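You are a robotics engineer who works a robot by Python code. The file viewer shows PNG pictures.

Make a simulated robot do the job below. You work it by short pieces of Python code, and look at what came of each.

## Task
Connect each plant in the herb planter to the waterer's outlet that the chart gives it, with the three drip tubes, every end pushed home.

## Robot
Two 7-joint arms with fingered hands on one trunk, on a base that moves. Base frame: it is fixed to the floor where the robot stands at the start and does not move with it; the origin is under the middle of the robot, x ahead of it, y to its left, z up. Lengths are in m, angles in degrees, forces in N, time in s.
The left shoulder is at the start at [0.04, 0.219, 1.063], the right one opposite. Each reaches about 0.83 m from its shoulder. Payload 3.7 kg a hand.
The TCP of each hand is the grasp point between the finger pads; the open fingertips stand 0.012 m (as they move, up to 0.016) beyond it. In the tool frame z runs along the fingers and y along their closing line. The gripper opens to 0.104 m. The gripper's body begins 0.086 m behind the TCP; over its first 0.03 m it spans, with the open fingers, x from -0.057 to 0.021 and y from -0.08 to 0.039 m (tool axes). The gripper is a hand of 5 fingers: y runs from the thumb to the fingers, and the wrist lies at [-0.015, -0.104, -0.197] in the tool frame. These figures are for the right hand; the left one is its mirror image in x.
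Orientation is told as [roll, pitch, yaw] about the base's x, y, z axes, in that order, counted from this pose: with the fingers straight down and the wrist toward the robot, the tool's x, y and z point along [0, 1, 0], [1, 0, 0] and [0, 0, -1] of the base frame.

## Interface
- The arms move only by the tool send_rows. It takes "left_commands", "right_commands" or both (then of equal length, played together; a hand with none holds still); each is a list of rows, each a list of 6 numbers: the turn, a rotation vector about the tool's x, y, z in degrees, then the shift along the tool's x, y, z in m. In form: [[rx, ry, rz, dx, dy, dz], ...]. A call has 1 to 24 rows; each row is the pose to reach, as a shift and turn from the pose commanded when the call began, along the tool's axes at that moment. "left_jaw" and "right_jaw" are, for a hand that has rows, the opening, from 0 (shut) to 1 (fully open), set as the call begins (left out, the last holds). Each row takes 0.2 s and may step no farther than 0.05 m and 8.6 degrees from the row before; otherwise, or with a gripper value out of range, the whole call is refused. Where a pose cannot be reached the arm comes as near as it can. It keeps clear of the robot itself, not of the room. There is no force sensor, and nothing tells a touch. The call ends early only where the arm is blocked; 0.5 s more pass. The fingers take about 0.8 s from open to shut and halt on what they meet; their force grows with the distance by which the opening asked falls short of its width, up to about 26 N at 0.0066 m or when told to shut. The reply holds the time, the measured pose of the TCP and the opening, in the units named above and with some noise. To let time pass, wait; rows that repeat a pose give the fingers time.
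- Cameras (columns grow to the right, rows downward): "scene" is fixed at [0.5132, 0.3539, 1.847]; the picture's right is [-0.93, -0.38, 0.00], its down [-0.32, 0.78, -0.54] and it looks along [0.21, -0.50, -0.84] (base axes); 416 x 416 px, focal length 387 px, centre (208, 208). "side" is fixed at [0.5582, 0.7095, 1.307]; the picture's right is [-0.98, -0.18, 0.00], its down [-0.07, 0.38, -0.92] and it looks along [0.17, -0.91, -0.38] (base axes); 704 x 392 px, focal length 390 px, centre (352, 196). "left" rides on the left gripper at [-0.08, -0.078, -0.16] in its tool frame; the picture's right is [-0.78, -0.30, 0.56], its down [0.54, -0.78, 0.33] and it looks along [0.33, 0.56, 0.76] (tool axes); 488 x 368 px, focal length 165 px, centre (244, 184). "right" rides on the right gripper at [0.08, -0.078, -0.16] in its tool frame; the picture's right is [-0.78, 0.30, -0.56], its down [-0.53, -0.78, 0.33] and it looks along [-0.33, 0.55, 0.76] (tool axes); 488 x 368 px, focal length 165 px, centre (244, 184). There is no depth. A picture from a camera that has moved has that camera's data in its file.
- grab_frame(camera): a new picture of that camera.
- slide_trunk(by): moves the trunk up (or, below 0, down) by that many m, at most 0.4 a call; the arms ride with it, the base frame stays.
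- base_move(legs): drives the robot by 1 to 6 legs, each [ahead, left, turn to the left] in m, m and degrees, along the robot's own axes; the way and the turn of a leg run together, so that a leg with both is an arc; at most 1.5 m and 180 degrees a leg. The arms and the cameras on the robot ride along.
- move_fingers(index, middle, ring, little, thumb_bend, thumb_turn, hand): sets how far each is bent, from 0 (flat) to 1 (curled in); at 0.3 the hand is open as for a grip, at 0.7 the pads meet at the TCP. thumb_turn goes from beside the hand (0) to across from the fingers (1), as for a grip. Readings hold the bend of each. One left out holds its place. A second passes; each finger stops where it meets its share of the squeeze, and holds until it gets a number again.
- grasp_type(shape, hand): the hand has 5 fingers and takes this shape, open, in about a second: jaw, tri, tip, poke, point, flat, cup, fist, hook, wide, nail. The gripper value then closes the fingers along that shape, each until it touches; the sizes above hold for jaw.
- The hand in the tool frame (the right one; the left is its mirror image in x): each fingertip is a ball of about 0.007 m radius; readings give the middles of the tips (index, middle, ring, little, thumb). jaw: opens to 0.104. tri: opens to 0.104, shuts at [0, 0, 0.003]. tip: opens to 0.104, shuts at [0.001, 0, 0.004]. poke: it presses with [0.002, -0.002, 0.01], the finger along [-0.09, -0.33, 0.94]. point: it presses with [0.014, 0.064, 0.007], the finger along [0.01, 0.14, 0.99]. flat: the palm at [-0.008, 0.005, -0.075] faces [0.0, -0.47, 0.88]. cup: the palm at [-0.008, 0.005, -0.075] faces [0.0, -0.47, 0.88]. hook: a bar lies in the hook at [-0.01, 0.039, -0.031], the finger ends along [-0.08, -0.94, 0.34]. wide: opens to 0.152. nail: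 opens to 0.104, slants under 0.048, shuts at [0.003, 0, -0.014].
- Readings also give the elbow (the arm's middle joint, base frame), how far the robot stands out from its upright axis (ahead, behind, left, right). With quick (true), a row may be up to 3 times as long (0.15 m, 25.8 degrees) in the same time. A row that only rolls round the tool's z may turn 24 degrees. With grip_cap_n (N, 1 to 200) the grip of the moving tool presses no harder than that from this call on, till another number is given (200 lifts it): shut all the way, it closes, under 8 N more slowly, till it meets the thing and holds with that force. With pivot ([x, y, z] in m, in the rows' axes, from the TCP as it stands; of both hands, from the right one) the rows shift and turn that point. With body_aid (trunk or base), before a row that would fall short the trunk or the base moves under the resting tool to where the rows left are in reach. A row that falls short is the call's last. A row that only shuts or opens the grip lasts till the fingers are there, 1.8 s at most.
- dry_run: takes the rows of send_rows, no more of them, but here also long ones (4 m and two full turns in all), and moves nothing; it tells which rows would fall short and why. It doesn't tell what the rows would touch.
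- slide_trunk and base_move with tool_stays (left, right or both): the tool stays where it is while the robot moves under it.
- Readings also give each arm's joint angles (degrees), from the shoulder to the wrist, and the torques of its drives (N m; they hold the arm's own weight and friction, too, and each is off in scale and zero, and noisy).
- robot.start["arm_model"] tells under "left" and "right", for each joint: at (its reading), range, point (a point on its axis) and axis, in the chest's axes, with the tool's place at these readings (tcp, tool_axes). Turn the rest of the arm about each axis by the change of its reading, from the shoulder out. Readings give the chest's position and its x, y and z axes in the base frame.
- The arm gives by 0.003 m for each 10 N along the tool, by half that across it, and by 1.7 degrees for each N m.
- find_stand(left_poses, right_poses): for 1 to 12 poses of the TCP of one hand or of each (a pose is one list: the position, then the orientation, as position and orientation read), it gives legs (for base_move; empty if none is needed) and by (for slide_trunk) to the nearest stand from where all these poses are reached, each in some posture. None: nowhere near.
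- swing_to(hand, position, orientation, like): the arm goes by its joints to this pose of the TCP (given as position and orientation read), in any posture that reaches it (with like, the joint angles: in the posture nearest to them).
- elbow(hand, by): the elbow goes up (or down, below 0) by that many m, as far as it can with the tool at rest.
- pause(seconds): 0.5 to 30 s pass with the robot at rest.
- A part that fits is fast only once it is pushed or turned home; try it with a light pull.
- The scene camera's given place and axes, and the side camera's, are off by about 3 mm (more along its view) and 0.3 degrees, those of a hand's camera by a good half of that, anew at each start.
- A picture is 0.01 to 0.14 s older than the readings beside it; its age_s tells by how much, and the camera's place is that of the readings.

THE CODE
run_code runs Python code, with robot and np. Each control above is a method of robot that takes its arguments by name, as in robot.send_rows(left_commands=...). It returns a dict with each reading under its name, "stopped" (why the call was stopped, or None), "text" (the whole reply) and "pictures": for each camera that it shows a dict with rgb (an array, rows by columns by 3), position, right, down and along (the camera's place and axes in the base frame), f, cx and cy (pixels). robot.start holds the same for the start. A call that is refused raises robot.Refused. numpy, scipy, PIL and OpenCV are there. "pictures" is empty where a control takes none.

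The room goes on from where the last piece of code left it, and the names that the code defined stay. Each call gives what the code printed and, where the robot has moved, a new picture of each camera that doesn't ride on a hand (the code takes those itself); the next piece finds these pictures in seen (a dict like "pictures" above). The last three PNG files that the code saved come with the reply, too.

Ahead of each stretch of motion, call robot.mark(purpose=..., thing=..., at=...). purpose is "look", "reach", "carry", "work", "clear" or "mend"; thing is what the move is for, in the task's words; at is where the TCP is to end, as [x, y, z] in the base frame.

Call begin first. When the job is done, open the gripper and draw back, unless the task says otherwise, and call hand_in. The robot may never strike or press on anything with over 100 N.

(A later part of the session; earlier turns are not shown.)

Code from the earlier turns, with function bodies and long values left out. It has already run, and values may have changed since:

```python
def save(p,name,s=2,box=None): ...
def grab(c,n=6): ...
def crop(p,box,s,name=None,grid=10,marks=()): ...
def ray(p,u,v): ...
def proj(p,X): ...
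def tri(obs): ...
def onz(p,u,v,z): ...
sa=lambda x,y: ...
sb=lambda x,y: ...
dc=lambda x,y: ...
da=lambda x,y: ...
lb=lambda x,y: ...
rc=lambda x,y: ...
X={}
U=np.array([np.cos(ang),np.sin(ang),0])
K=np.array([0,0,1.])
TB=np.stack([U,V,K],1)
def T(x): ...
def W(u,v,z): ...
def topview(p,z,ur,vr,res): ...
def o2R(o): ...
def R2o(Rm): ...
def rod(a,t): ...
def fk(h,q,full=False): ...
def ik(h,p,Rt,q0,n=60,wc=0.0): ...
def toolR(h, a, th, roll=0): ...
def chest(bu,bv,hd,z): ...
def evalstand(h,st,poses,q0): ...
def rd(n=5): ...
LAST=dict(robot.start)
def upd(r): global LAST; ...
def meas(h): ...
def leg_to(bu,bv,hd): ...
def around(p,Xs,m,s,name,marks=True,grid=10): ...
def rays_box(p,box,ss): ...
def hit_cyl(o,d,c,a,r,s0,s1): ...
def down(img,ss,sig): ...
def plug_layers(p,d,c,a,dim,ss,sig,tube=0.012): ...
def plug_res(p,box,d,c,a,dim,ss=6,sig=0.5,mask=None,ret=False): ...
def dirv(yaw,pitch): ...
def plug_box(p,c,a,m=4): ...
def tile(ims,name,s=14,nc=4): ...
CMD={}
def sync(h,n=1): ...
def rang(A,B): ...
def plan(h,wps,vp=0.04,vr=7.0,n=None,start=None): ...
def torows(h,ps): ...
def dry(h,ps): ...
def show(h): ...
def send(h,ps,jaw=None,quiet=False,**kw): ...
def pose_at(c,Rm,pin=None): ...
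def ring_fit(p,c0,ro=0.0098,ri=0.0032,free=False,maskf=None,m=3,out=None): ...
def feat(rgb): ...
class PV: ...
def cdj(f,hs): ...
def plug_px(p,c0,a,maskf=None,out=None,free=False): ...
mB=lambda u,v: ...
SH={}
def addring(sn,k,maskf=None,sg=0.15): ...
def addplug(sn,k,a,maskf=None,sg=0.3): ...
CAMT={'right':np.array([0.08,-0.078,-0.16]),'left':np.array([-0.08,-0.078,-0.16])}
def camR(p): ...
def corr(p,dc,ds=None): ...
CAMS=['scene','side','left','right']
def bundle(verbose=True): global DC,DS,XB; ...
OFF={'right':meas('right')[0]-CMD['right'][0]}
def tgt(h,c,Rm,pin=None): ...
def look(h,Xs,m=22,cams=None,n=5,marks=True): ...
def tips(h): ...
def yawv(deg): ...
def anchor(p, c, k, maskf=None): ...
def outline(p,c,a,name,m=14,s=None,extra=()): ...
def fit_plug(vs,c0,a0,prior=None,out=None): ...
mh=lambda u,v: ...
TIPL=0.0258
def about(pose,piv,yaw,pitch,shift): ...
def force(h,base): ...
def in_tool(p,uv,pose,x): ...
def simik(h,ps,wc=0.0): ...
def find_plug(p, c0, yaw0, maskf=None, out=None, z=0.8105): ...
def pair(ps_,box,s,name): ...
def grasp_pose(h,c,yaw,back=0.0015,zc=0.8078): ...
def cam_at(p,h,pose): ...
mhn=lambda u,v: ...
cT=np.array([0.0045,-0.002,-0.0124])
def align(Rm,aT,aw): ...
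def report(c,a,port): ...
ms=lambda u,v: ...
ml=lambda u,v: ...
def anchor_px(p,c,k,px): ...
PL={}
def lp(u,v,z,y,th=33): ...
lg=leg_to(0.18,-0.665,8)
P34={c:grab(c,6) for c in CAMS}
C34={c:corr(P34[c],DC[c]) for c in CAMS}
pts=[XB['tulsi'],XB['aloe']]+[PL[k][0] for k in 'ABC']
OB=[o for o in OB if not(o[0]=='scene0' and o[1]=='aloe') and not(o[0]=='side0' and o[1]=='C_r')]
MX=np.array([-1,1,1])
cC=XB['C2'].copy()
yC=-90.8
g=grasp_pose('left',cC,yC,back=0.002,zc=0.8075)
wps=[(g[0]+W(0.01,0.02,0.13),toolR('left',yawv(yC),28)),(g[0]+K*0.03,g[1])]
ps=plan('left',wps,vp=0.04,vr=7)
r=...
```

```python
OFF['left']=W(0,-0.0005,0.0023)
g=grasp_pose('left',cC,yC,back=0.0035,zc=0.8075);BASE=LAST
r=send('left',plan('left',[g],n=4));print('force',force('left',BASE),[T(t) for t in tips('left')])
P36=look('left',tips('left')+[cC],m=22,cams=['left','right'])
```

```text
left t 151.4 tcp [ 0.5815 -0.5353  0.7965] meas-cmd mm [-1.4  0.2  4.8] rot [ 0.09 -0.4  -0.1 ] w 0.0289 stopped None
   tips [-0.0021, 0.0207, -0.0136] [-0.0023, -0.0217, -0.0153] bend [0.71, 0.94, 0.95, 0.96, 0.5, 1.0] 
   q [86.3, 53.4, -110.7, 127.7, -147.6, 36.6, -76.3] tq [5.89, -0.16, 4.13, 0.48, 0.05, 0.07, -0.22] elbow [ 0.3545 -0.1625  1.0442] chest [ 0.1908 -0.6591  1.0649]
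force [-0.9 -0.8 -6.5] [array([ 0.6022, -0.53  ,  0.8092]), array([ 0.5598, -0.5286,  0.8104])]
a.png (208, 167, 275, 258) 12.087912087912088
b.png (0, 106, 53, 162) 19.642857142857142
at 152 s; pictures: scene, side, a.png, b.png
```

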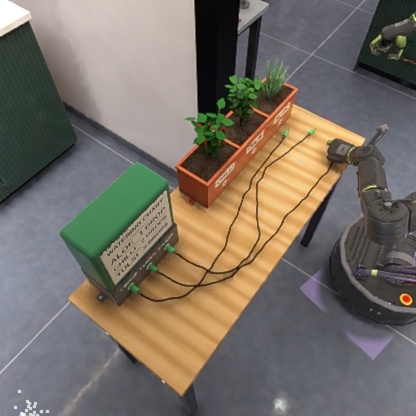

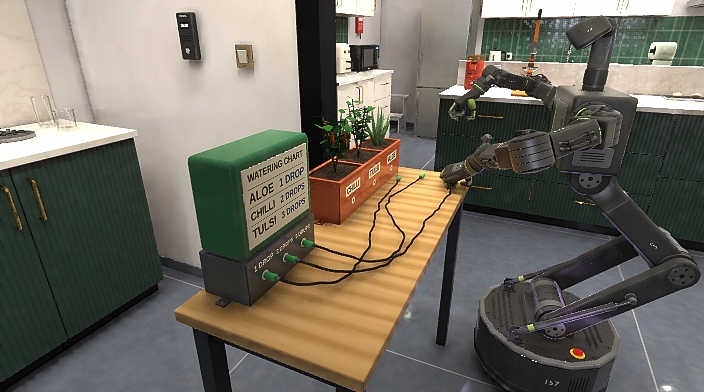

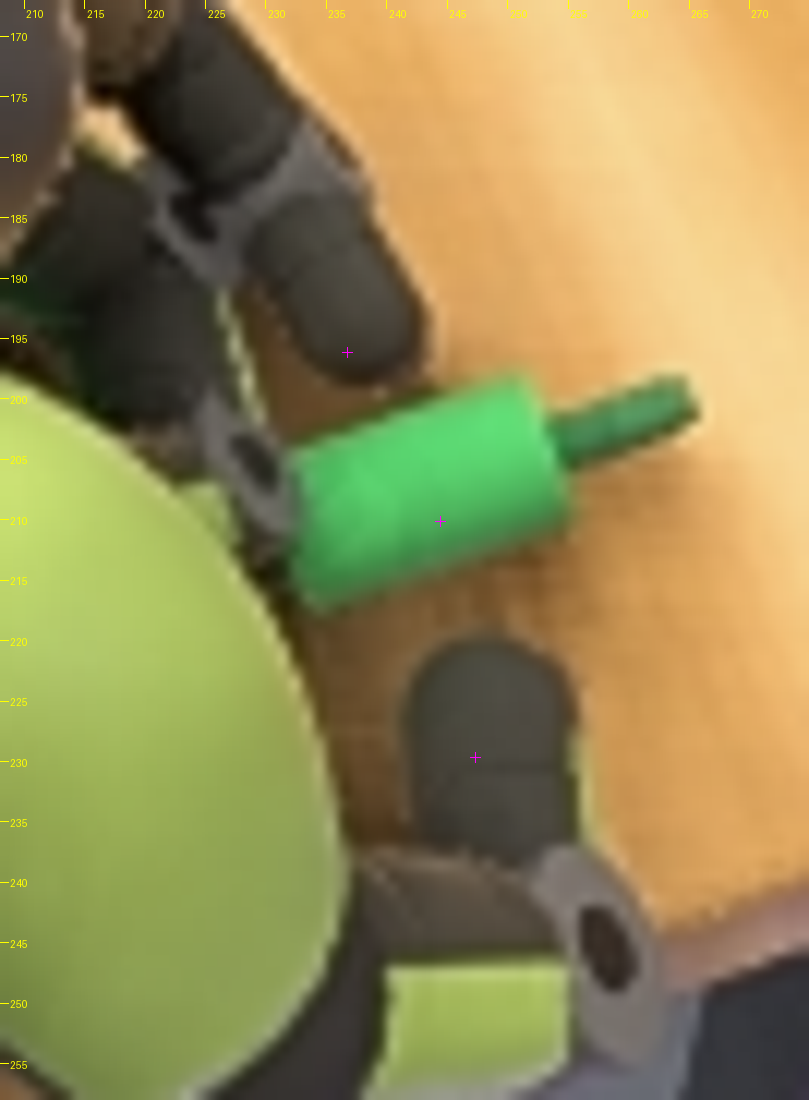

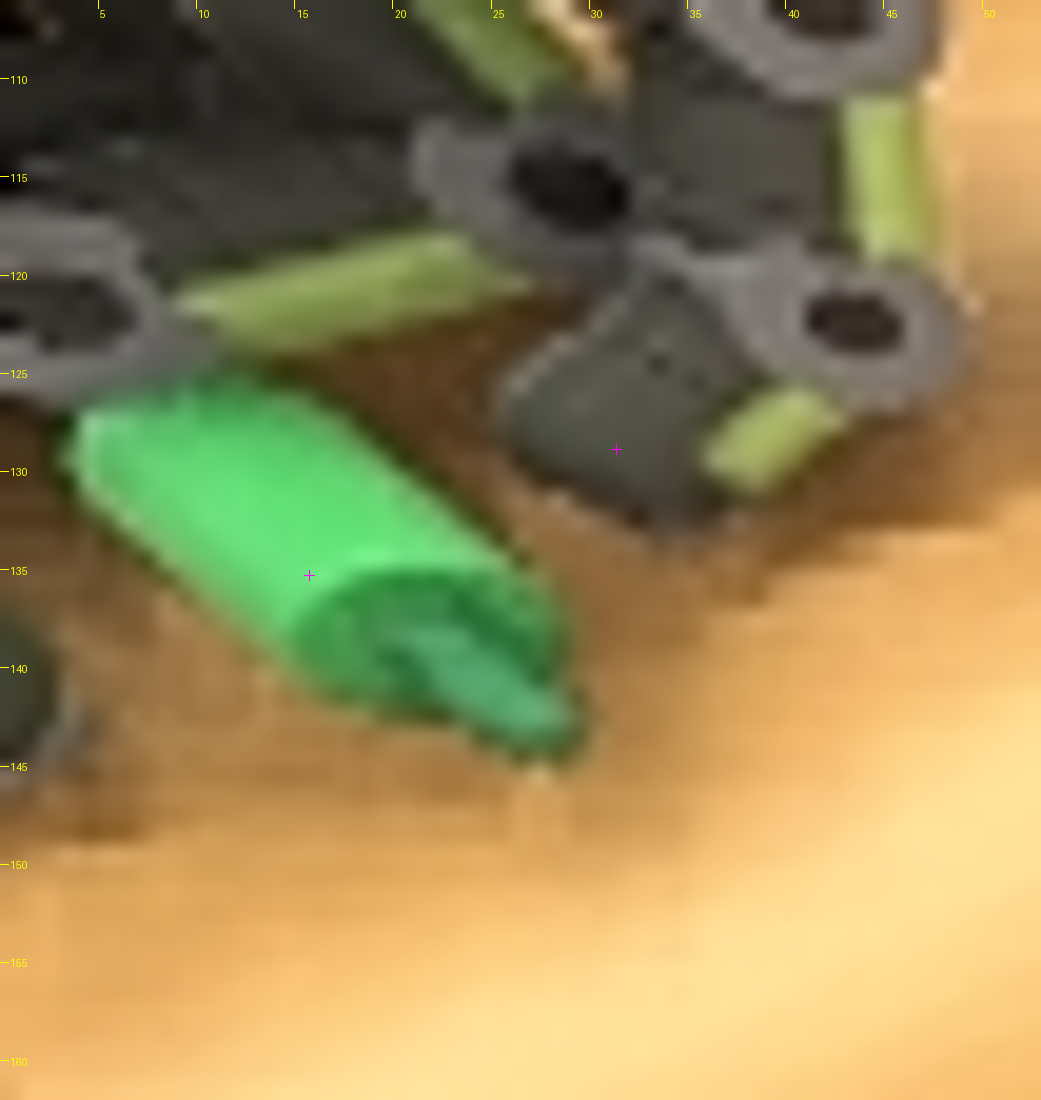

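```python
p,Rm=CMD['left'];g=(p+W(0.0015,0.0015,0.0008),Rm)
r=send('left',[g],jaw=0,grip_cap_n=5)
r=send('left',[g],quiet=True) if LAST['left_grip_width']>0.0125 else r
pa=grab('left',2)
robot.mark(purpose='carry',thing='front drip tube end to the chilli inlet',at=(XB['chilli']-U*0.03).round(3).tolist())
r=send('left',[(g[0]+K*d,g[1]) for d in (0.003,0.010,0.018,0.026)],grip_cap_n=18)
pb=grab('left',3);sb_=grab('right',3)
pair((pa,pb),(216,185,276,235),12,'a.png');around(corr(sb_,DC['right']),tips('left'),25,None,'b.png')
```

```text
left t 152.3 tcp [ 0.5842 -0.5343  0.7961] meas-cmd mm [-0.3 -0.3  3.6] rot [ 0.3 -0.2  0. ] w 0.0193 stopped None
   tips [-0.0032, 0.0152, -0.0134] [-0.0017, -0.017, -0.0149] bend [0.73, 0.94, 0.95, 0.96, 0.5, 1.0] 
   q [86.6, 53.4, -110.8, 127.3, -147.1, 36.3, -76.6] tq [6.15, 0.53, 5.01, 0.18, -0.13, -0.03, -0.19] elbow [ 0.3553 -0.1634  1.0449] chest [ 0.1911 -0.6591  1.0648]
left t 155.2 tcp [ 0.5839 -0.5347  0.8193] meas-cmd mm [-0.6 -0.7  0.8] rot [0.  0.  0.1] w 0.0093 stopped None
   tips [-0.0037, 0.0114, -0.0143] [-0.0026, -0.0142, -0.0147] bend [0.74, 1.0, 1.0, 1.0, 0.5, 1.0] 
   q [90.7, 54.1, -110.5, 129.0, -141.3, 37.2, -78.7] tq [7.79, 0.26, 7.49, 0.49, -0.32, -0.47, -0.16] elbow [ 0.3561 -0.159   1.0619] chest [ 0.1921 -0.6595  1.0655]
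b.png (0, 94, 41, 151) 19.29824561403509
at 155 s; pictures: scene, side, a.png, b.png
```

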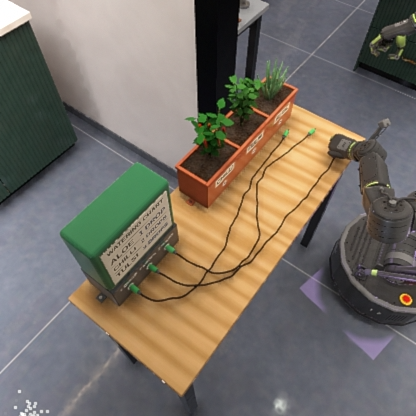

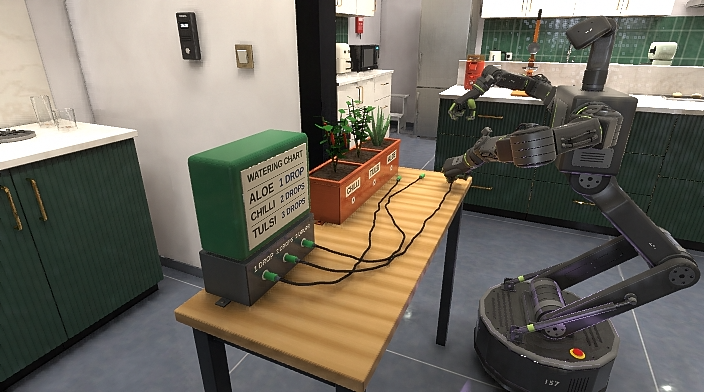

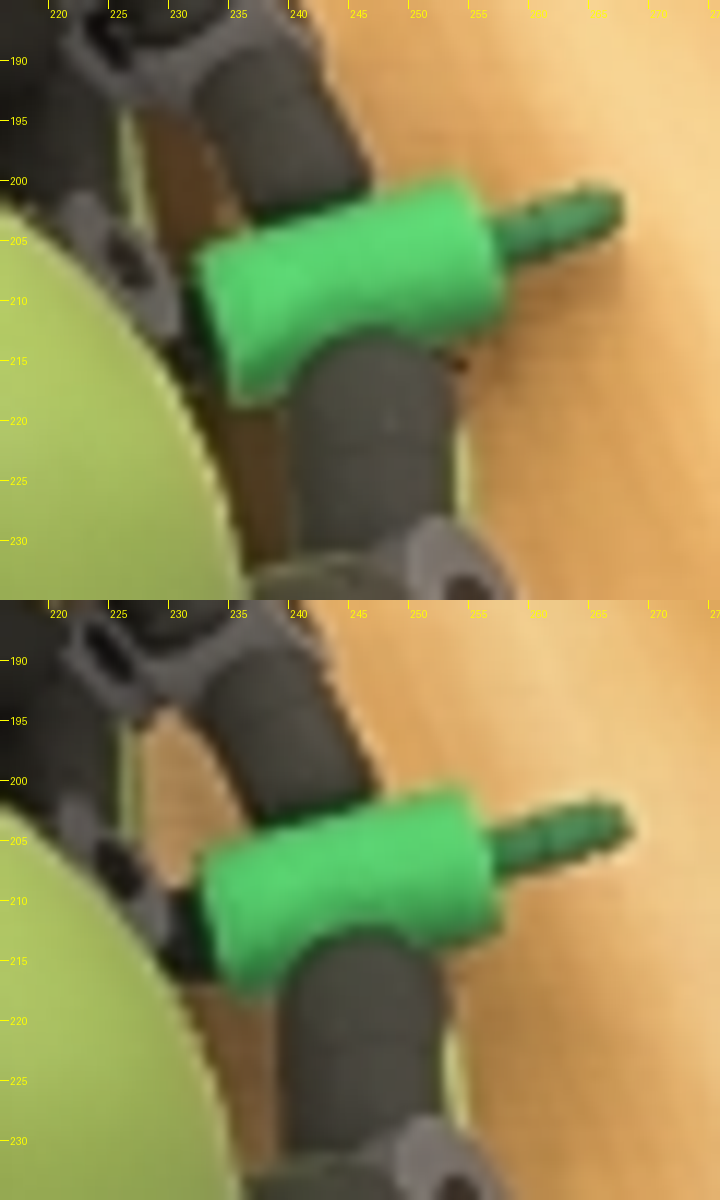

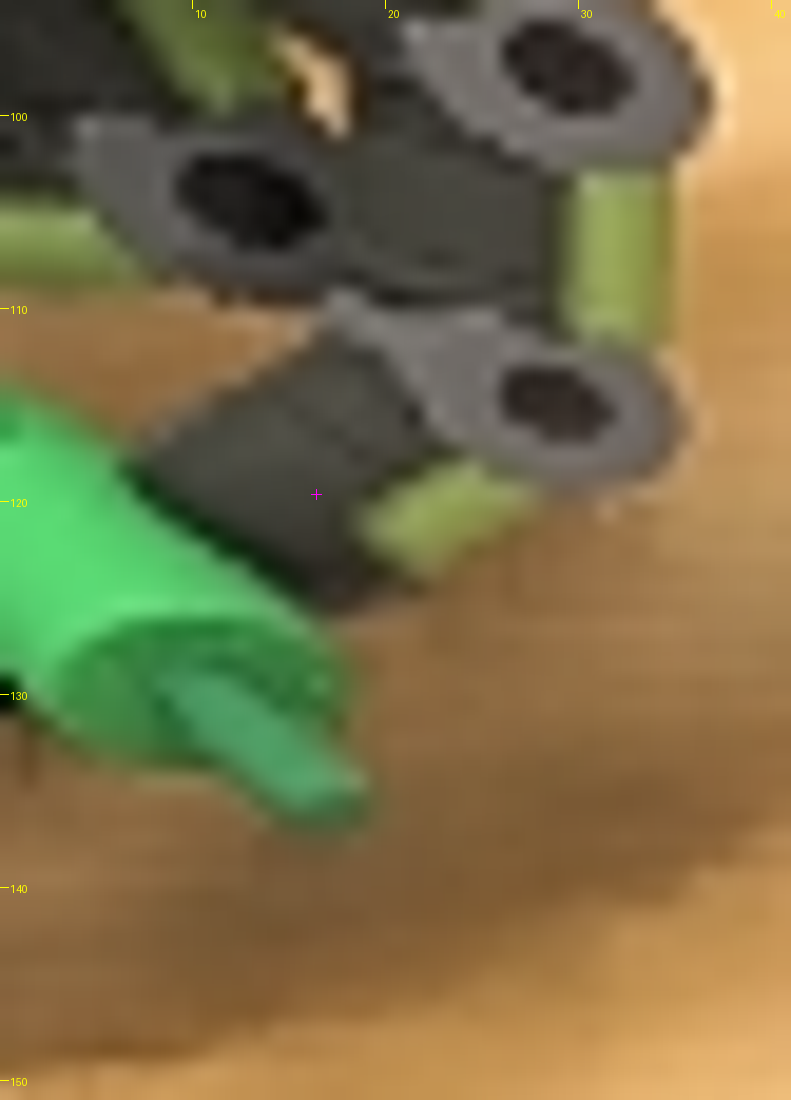

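```python
print('chilli leaf',*[np.round(z,3) if i else T(z) for i,z in enumerate(tri([sb(383,437),rc(1238,447)]))])
print('leaf 2',T(tri([sb(315,287),rc(1135,287)])[0]))
OFF['left']=W(-0.0005,-0.0006,0.0014);cL=cT*MX
port=XB['chilli']
Rins=toolR('left',yawv(1),33)
gi=tgt('left',port-U*(TIPL+0.012)+W(0,0,-0.005),Rins,cL)
print('camera at home',T(gi[0]+Rins@CAMT['left']+U*0.03))
wps=[tgt('left',W(0.62,-0.475,0.845),toolR('left',yawv(-68),33),cL),tgt('left',W(0.69,-0.34,0.85),toolR('left',yawv(-36),33),cL),tgt('left',W(0.738,-0.20,0.849),toolR('left',yawv(-8),33),cL),tgt('left',W(0.758,-0.152,0.845),toolR('left',yawv(0),33),cL),gi]
ps=plan('left',wps,vp=0.025,vr=5.5)
r=dry('left',ps)
if 'every row is in reach' in r['text'] and len(ps)<=24:
    r=send('left',ps)
    P37=look('left',[port,port-U*0.05],m=14,cams=['left','side','scene'],n=3,marks=False)
```

```text
chilli leaf [ 0.8267 -0.2046  1.1045] [[  0.8  -11.55]
 [-11.08   1.35]]
leaf 2 [ 0.8159 -0.1337  1.1752]
camera at home [ 0.7879 -0.2222  1.0072]
21 rows; every row is in reach
left fingertips at the last pose, as now bent (base frame): [[0.711, -0.326, 0.844], [0.674, -0.331, 0.873], [0.657, -0.328, 0.87], [0.644, -0.327, 0.868], [0.704, -0.35, 0.844]]
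left t 160.7 tcp [ 0.7765 -0.1441  0.831 ] meas-cmd mm [-0.1 -0.3  1.6] rot [ 0.2 -0.2  0.1] w 0.0085 stopped None
   tips [-0.0037, 0.0114, -0.0143] [-0.0043, -0.0133, -0.0153] bend [0.74, 1.0, 1.0, 1.0, 0.5, 1.0] 
   q [87.5, 48.9, -100.4, 76.9, -138.6, 69.8, -44.0] tq [10.28, 0.02, 7.66, -0.47, -0.81, 0.04, -0.08] elbow [ 0.3782 -0.1757  1.0512] chest [ 0.192  -0.6588  1.0636]
a.png (215, 183, 296, 232) 13.580246913580247
b.png (339, 186, 382, 217) 25.58139534883721
c.png (210, 169, 251, 205) 26.829268292682926
at 161 s; pictures: scene, side, a.png, b.png, c.png
```

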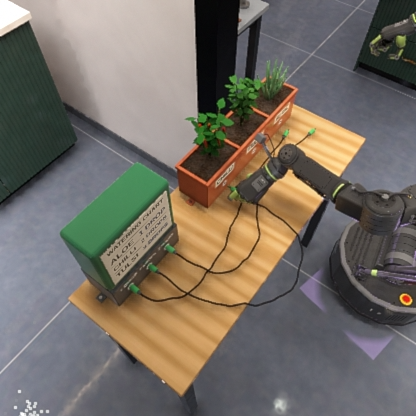

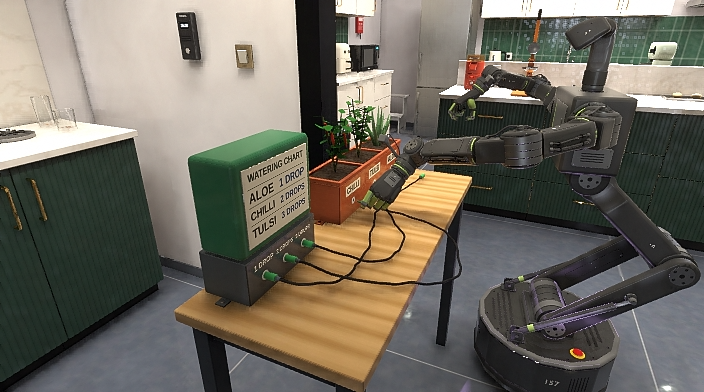

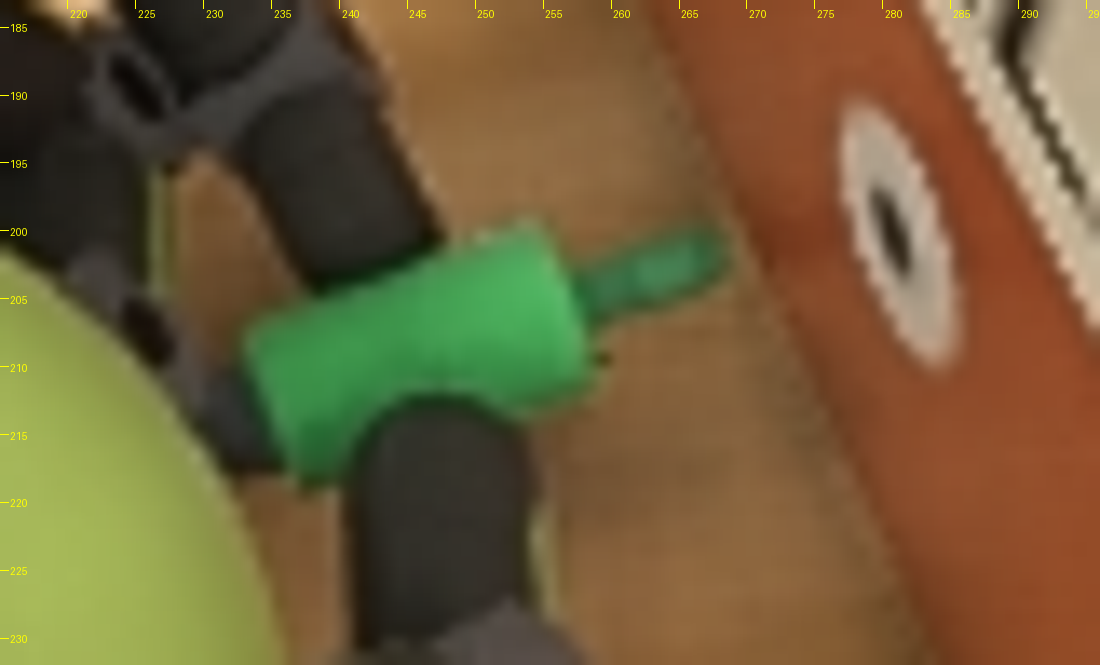

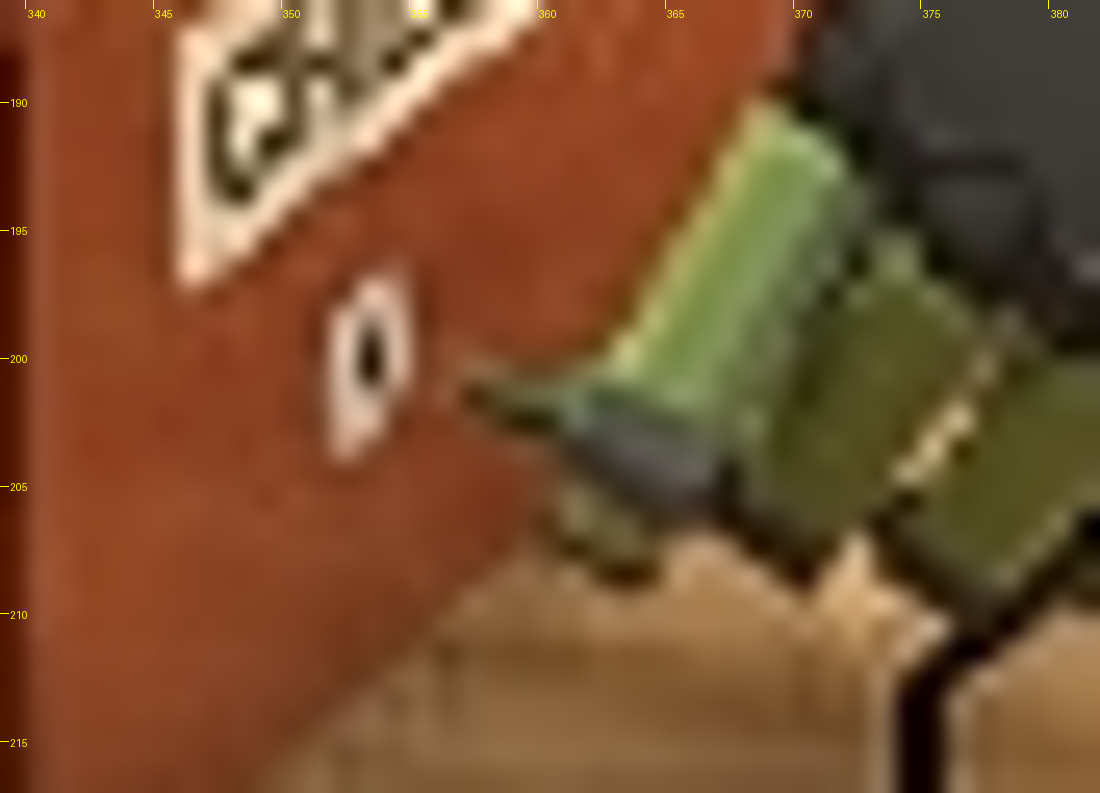

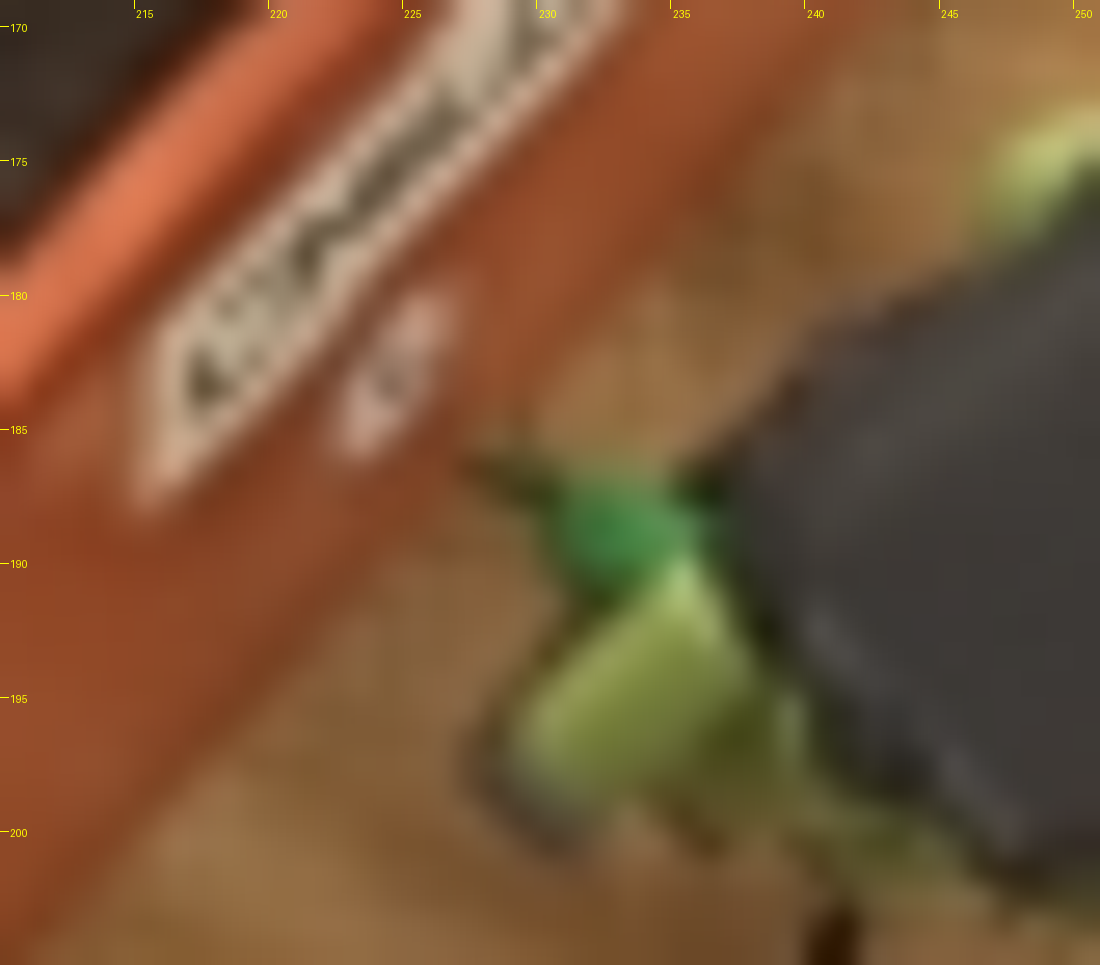

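```python
qL=anchor_px(P37['left'],'left','chilli',(280.9,200.4))
qS=anchor_px(P37['side'],'side','chilli',(353.39,200.1))
qC=anchor_px(P37['scene'],'scene','chilli',(224.6,183))
for nm,obs in [('L+S',[(qL,268.3,201.3),(qS,356.8,200.9)]),('L+S+C',[(qL,268.3,201.3),(qS,356.8,200.9),(qC,227.3,186.3)]),('L+C',[(qL,268.3,201.3),(qC,227.3,186.3)])]:
    X,e=tri(obs);print(nm,np.round((X-port)@TB*1e3,1),e)
X2,e=tri([(qL,256.3,205.5),(qS,361,202.3)]);print('base',np.round((X2-port)@TB*1e3,1),e)
p,Rm=meas('left');cc=p+Rm@cL;print('centre by kinematics',np.round((cc-port)@TB*1e3,1))
Xs=[port,X,X2,cc]
around(qL,Xs,25,None,'a.png',grid=5);around(qS,Xs,18,None,'b.png',grid=5);around(qC,Xs,18,None,'c.png',grid=5)
```

```text
L+S [-13.1   3.    0.7] [array([ 0.4 , -0.31]), array([0.17, 0.07])]
L+S+C [-13.5   3.9   0. ] [array([-0.26, -0.63]), array([0.14, 0.42]), array([ 0.01, -0.45])]
L+C [-13.3   4.   -2.1] [array([-0.29,  0.16]), array([-0.09, -0.07])]
base [-26.9   3.   -1.3] [array([ 0.4 , -0.31]), array([0.18, 0.06])]
centre by kinematics [-37.4   0.3  -4.9]
a.png (223, 175, 305, 236) 13.414634146341463
b.png (335, 182, 382, 221) 23.404255319148938
c.png (206, 165, 252, 207) 23.91304347826087
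at 161 s; pictures: a.png, b.png, c.png
```

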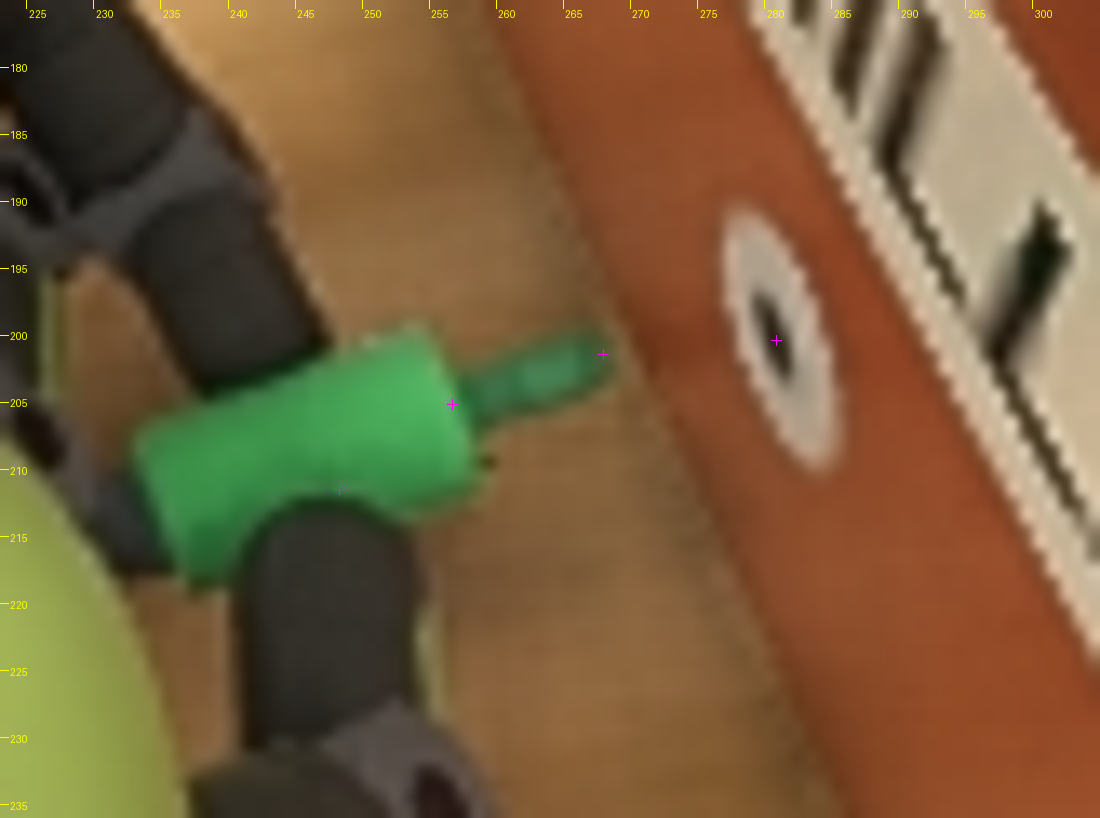

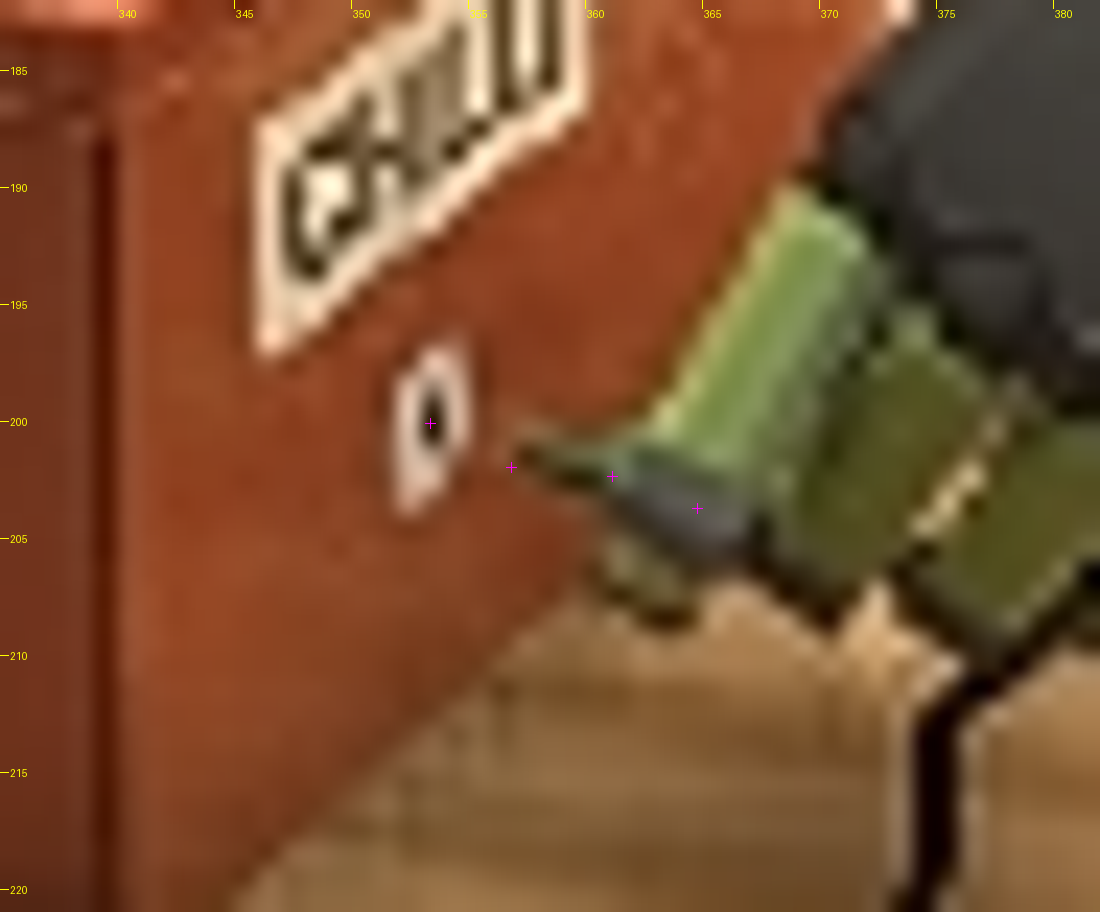

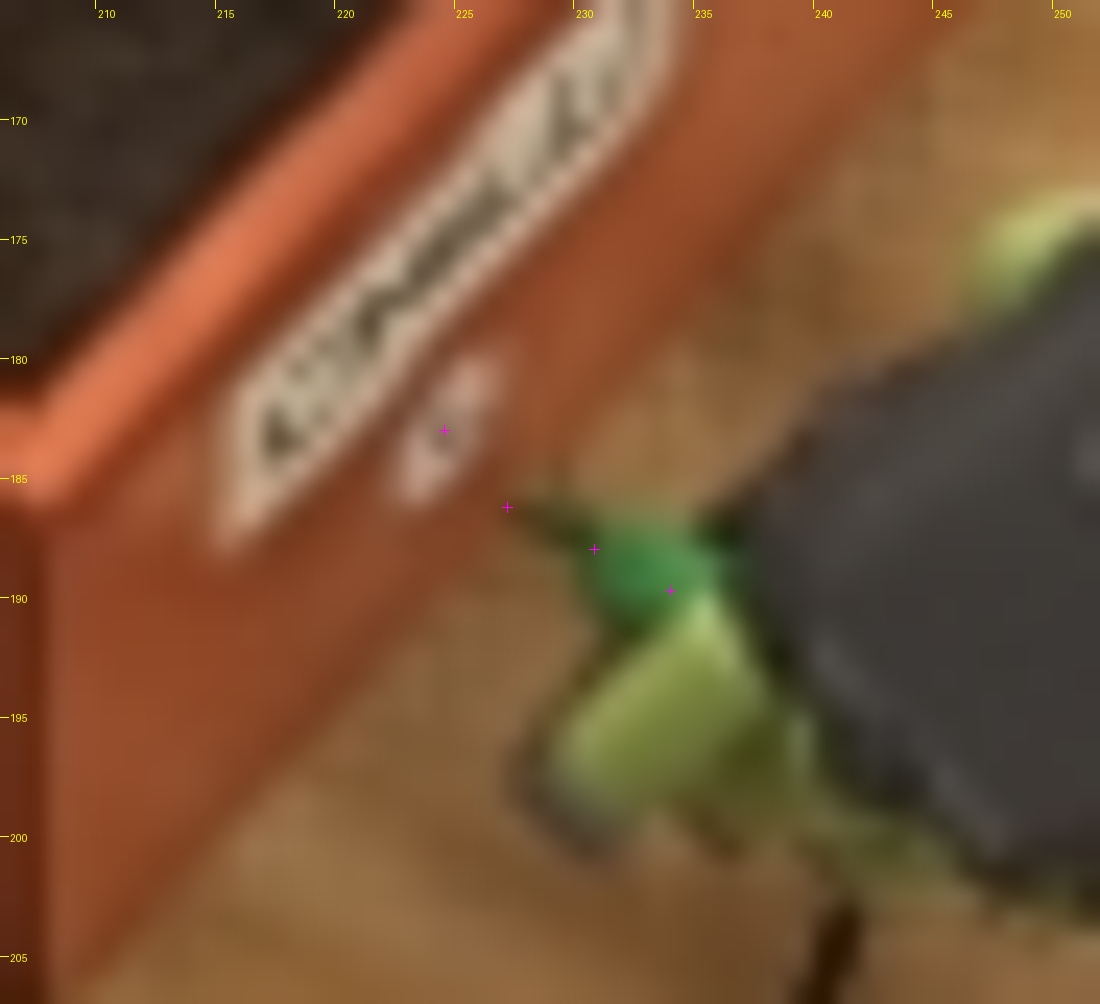

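```python
p0=CMD['left']
p1=(p0[0]+W(0.0102,-0.0029,-0.0002),p0[1])
robot.mark(purpose='carry',thing='drip tube end to the CHILLI port',at=[float(x) for x in p1[0]])
ps=plan('left',[p1],n=3)
send('left',ps)
P38=look('left',[port,port-U*0.04],m=18,cams=['left','side','scene'],marks=False)
```

```text
left t 161.7 tcp [ 0.787  -0.1475  0.8313] meas-cmd mm [ 0.2 -0.7  2.1] rot [ 0.2 -0.1 -0. ] w 0.0085 stopped None
   tips [-0.0037, 0.0114, -0.0143] [-0.0043, -0.0133, -0.0153] bend [0.74, 1.0, 1.0, 1.0, 0.5, 1.0] 
   q [87.3, 46.7, -100.1, 74.1, -138.1, 69.5, -44.7] tq [10.82, 0.46, 7.55, -0.59, -0.83, -0.04, -0.07] elbow [ 0.3873 -0.1814  1.0505] chest [ 0.192  -0.6588  1.0636]
a.png (209, 177, 291, 233) 13.414634146341463
b.png (335, 182, 383, 220) 22.916666666666668
c.png (206, 165, 252, 207) 23.91304347826087
at 162 s; pictures: scene, side, a.png, b.png, c.png
```

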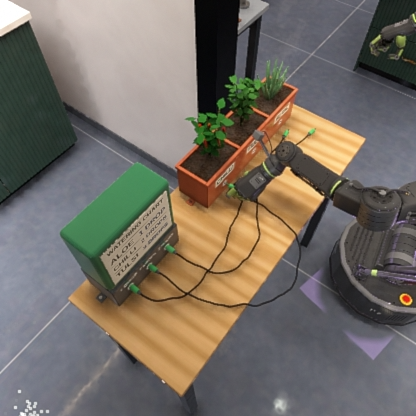

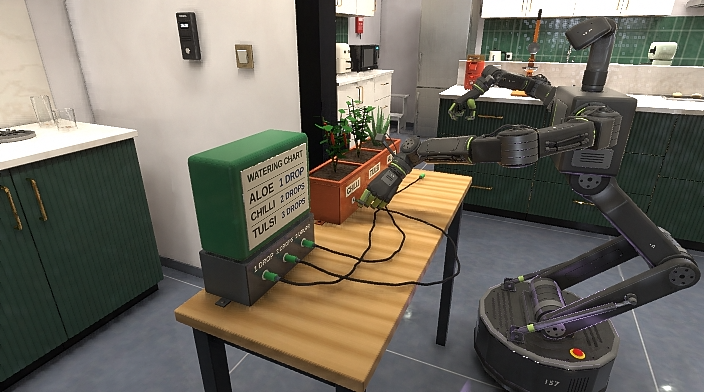

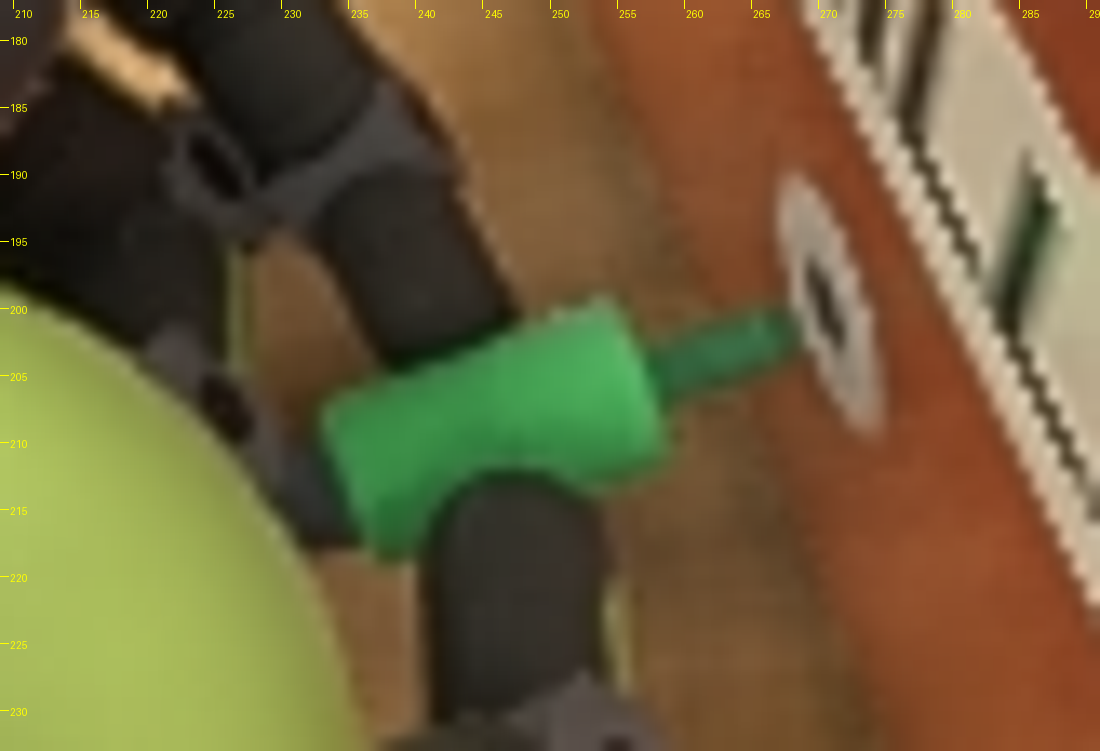

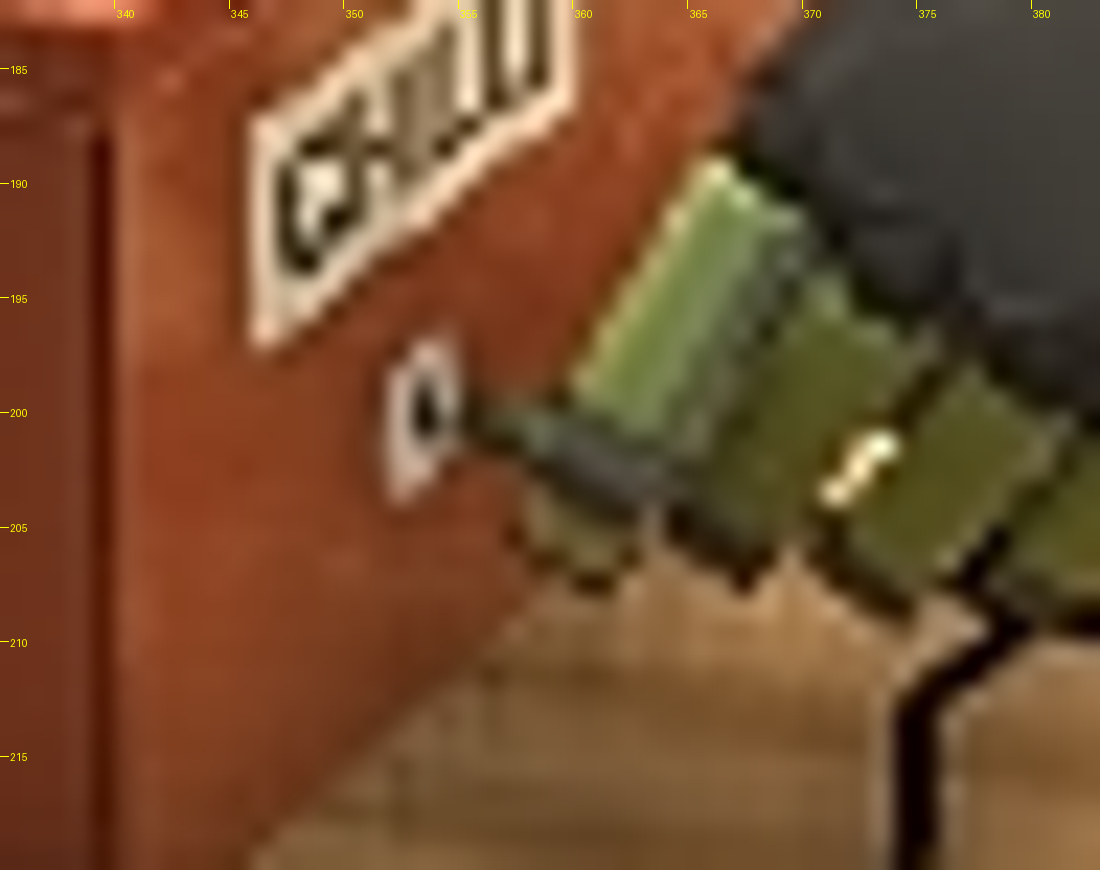

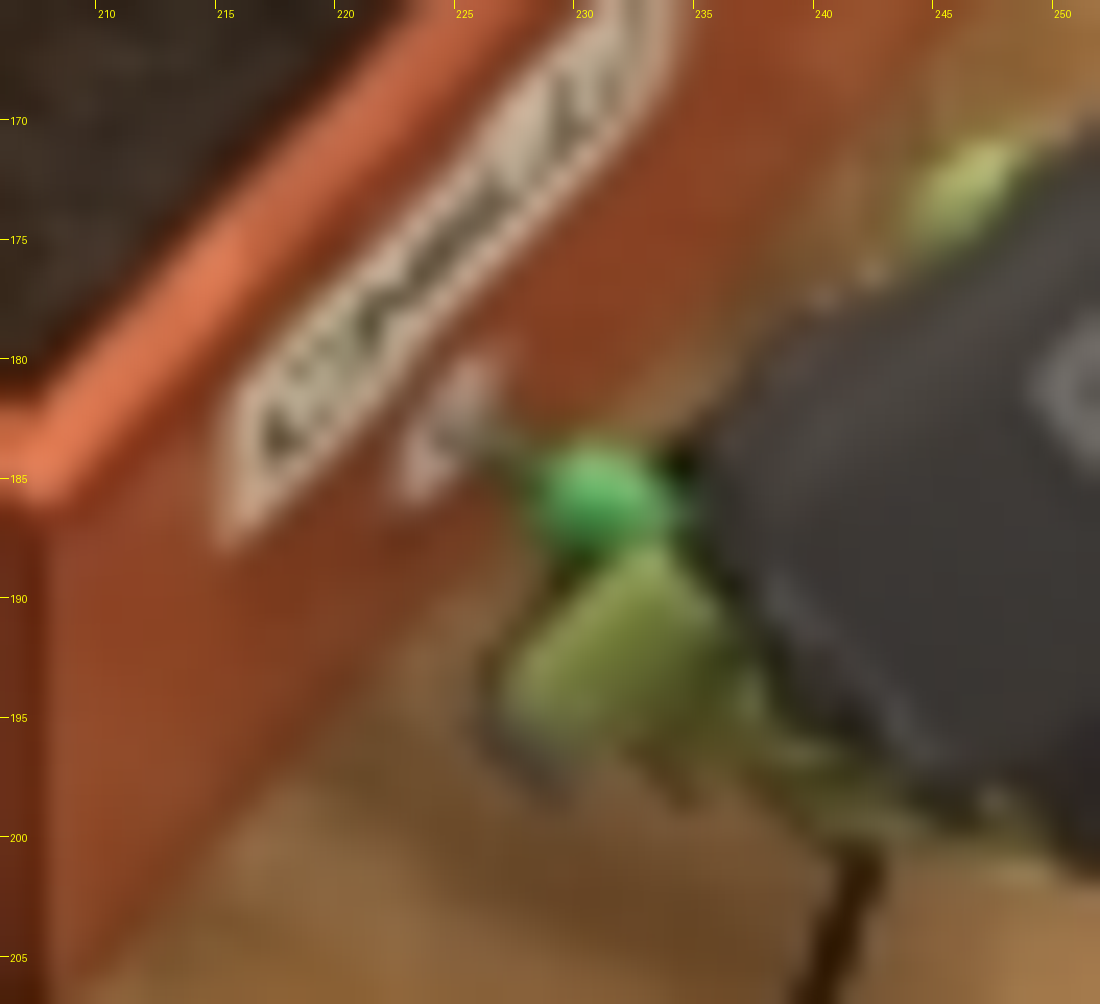

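```python
qL=anchor_px(P38['left'],'left','chilli',(270.4,199.7))
qS=anchor_px(P38['side'],'side','chilli',(353.39,200.1))
X,e=tri([(qL,268.2,201.4),(qS,354.4,200.1)]);print('tip',np.round((X-port)@TB*1e3,1),e)
X2,e=tri([(qL,256.4,205.5),(qS,358.3,201.1)]);print('base',np.round((X2-port)@TB*1e3,1),e)
# direction lines in left cam
for pit in (0,6,12):
    for yw in (-4,0,4):
        a=dirv(np.radians(yw),np.radians(pit));print(pit,yw,np.round(proj(qL,X-a*0.0128),1),np.round(proj(qL,X-a*0.0388),1))
BASE=LAST
```

```text
tip [-2.9 -1.2  0. ] [array([ 0.1 , -0.08]), array([0.04, 0.02])]
base [-16.2  -1.4  -1.1] [array([ 0.44, -0.35]), array([0.19, 0.07])]
0 -4 [257.  203.7] [233.5 208.8]
0 0 [257.2 204.5] [234.1 211. ]
0 4 [257.5 205.1] [234.8 213.2]
6 -4 [257.  204.3] [234.  210.4]
6 0 [257.2 205. ] [234.6 212.6]
6 4 [257.5 205.7] [235.3 214.7]
12 -4 [257.2 204.8] [234.9 211.9]
12 0 [257.4 205.5] [235.4 214. ]
12 4 [257.7 206.2] [236.1 216.1]
at 162 s; pictures: none, as the robot has not moved
```

```python
p0=CMD['left']
rows=[W(0.0015,0.0010,0.0001),W(0.0035,0.0010,0.0002),W(0.0052,0.0010,0.0005),W(0.0068,0.0010,0.0020),W(0.0080,0.0010,0.0036)]
ps=[(p0[0]+d,p0[1]) for d in rows]
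robot.mark(purpose='work',thing='drip tube end into the CHILLI port',at=[float(x) for x in ps[-1][0]+U*0.008])
send('left',ps);print(force('left',BASE))
P39=look('left',[port,port-U*0.04],m=18,cams=['left','side','scene'],marks=False)
```

```text
left t 163.2 tcp [ 0.7929 -0.1459  0.8324] meas-cmd mm [-1.9 -0.2 -0.4] rot [ 0.1 -0.1 -0. ] w 0.0089 stopped None
   tips [-0.0037, 0.0114, -0.0143] [-0.0033, -0.0139, -0.0147] bend [0.74, 1.0, 1.0, 1.0, 0.5, 1.0] 
   q [87.4, 45.5, -99.9, 71.7, -137.5, 68.9, -45.8] tq [11.51, -0.5, 8.13, -0.7, -0.87, -0.34, -0.11] elbow [ 0.391  -0.1871  1.0471] chest [ 0.1918 -0.6588  1.0636]
[ 1.1 -0.6  0.5]
a.png (203, 181, 285, 238) 13.414634146341463
b.png (335, 182, 383, 220) 22.916666666666668
c.png (206, 165, 252, 207) 23.91304347826087
at 163 s; pictures: scene, side, a.png, b.png, c.png
```

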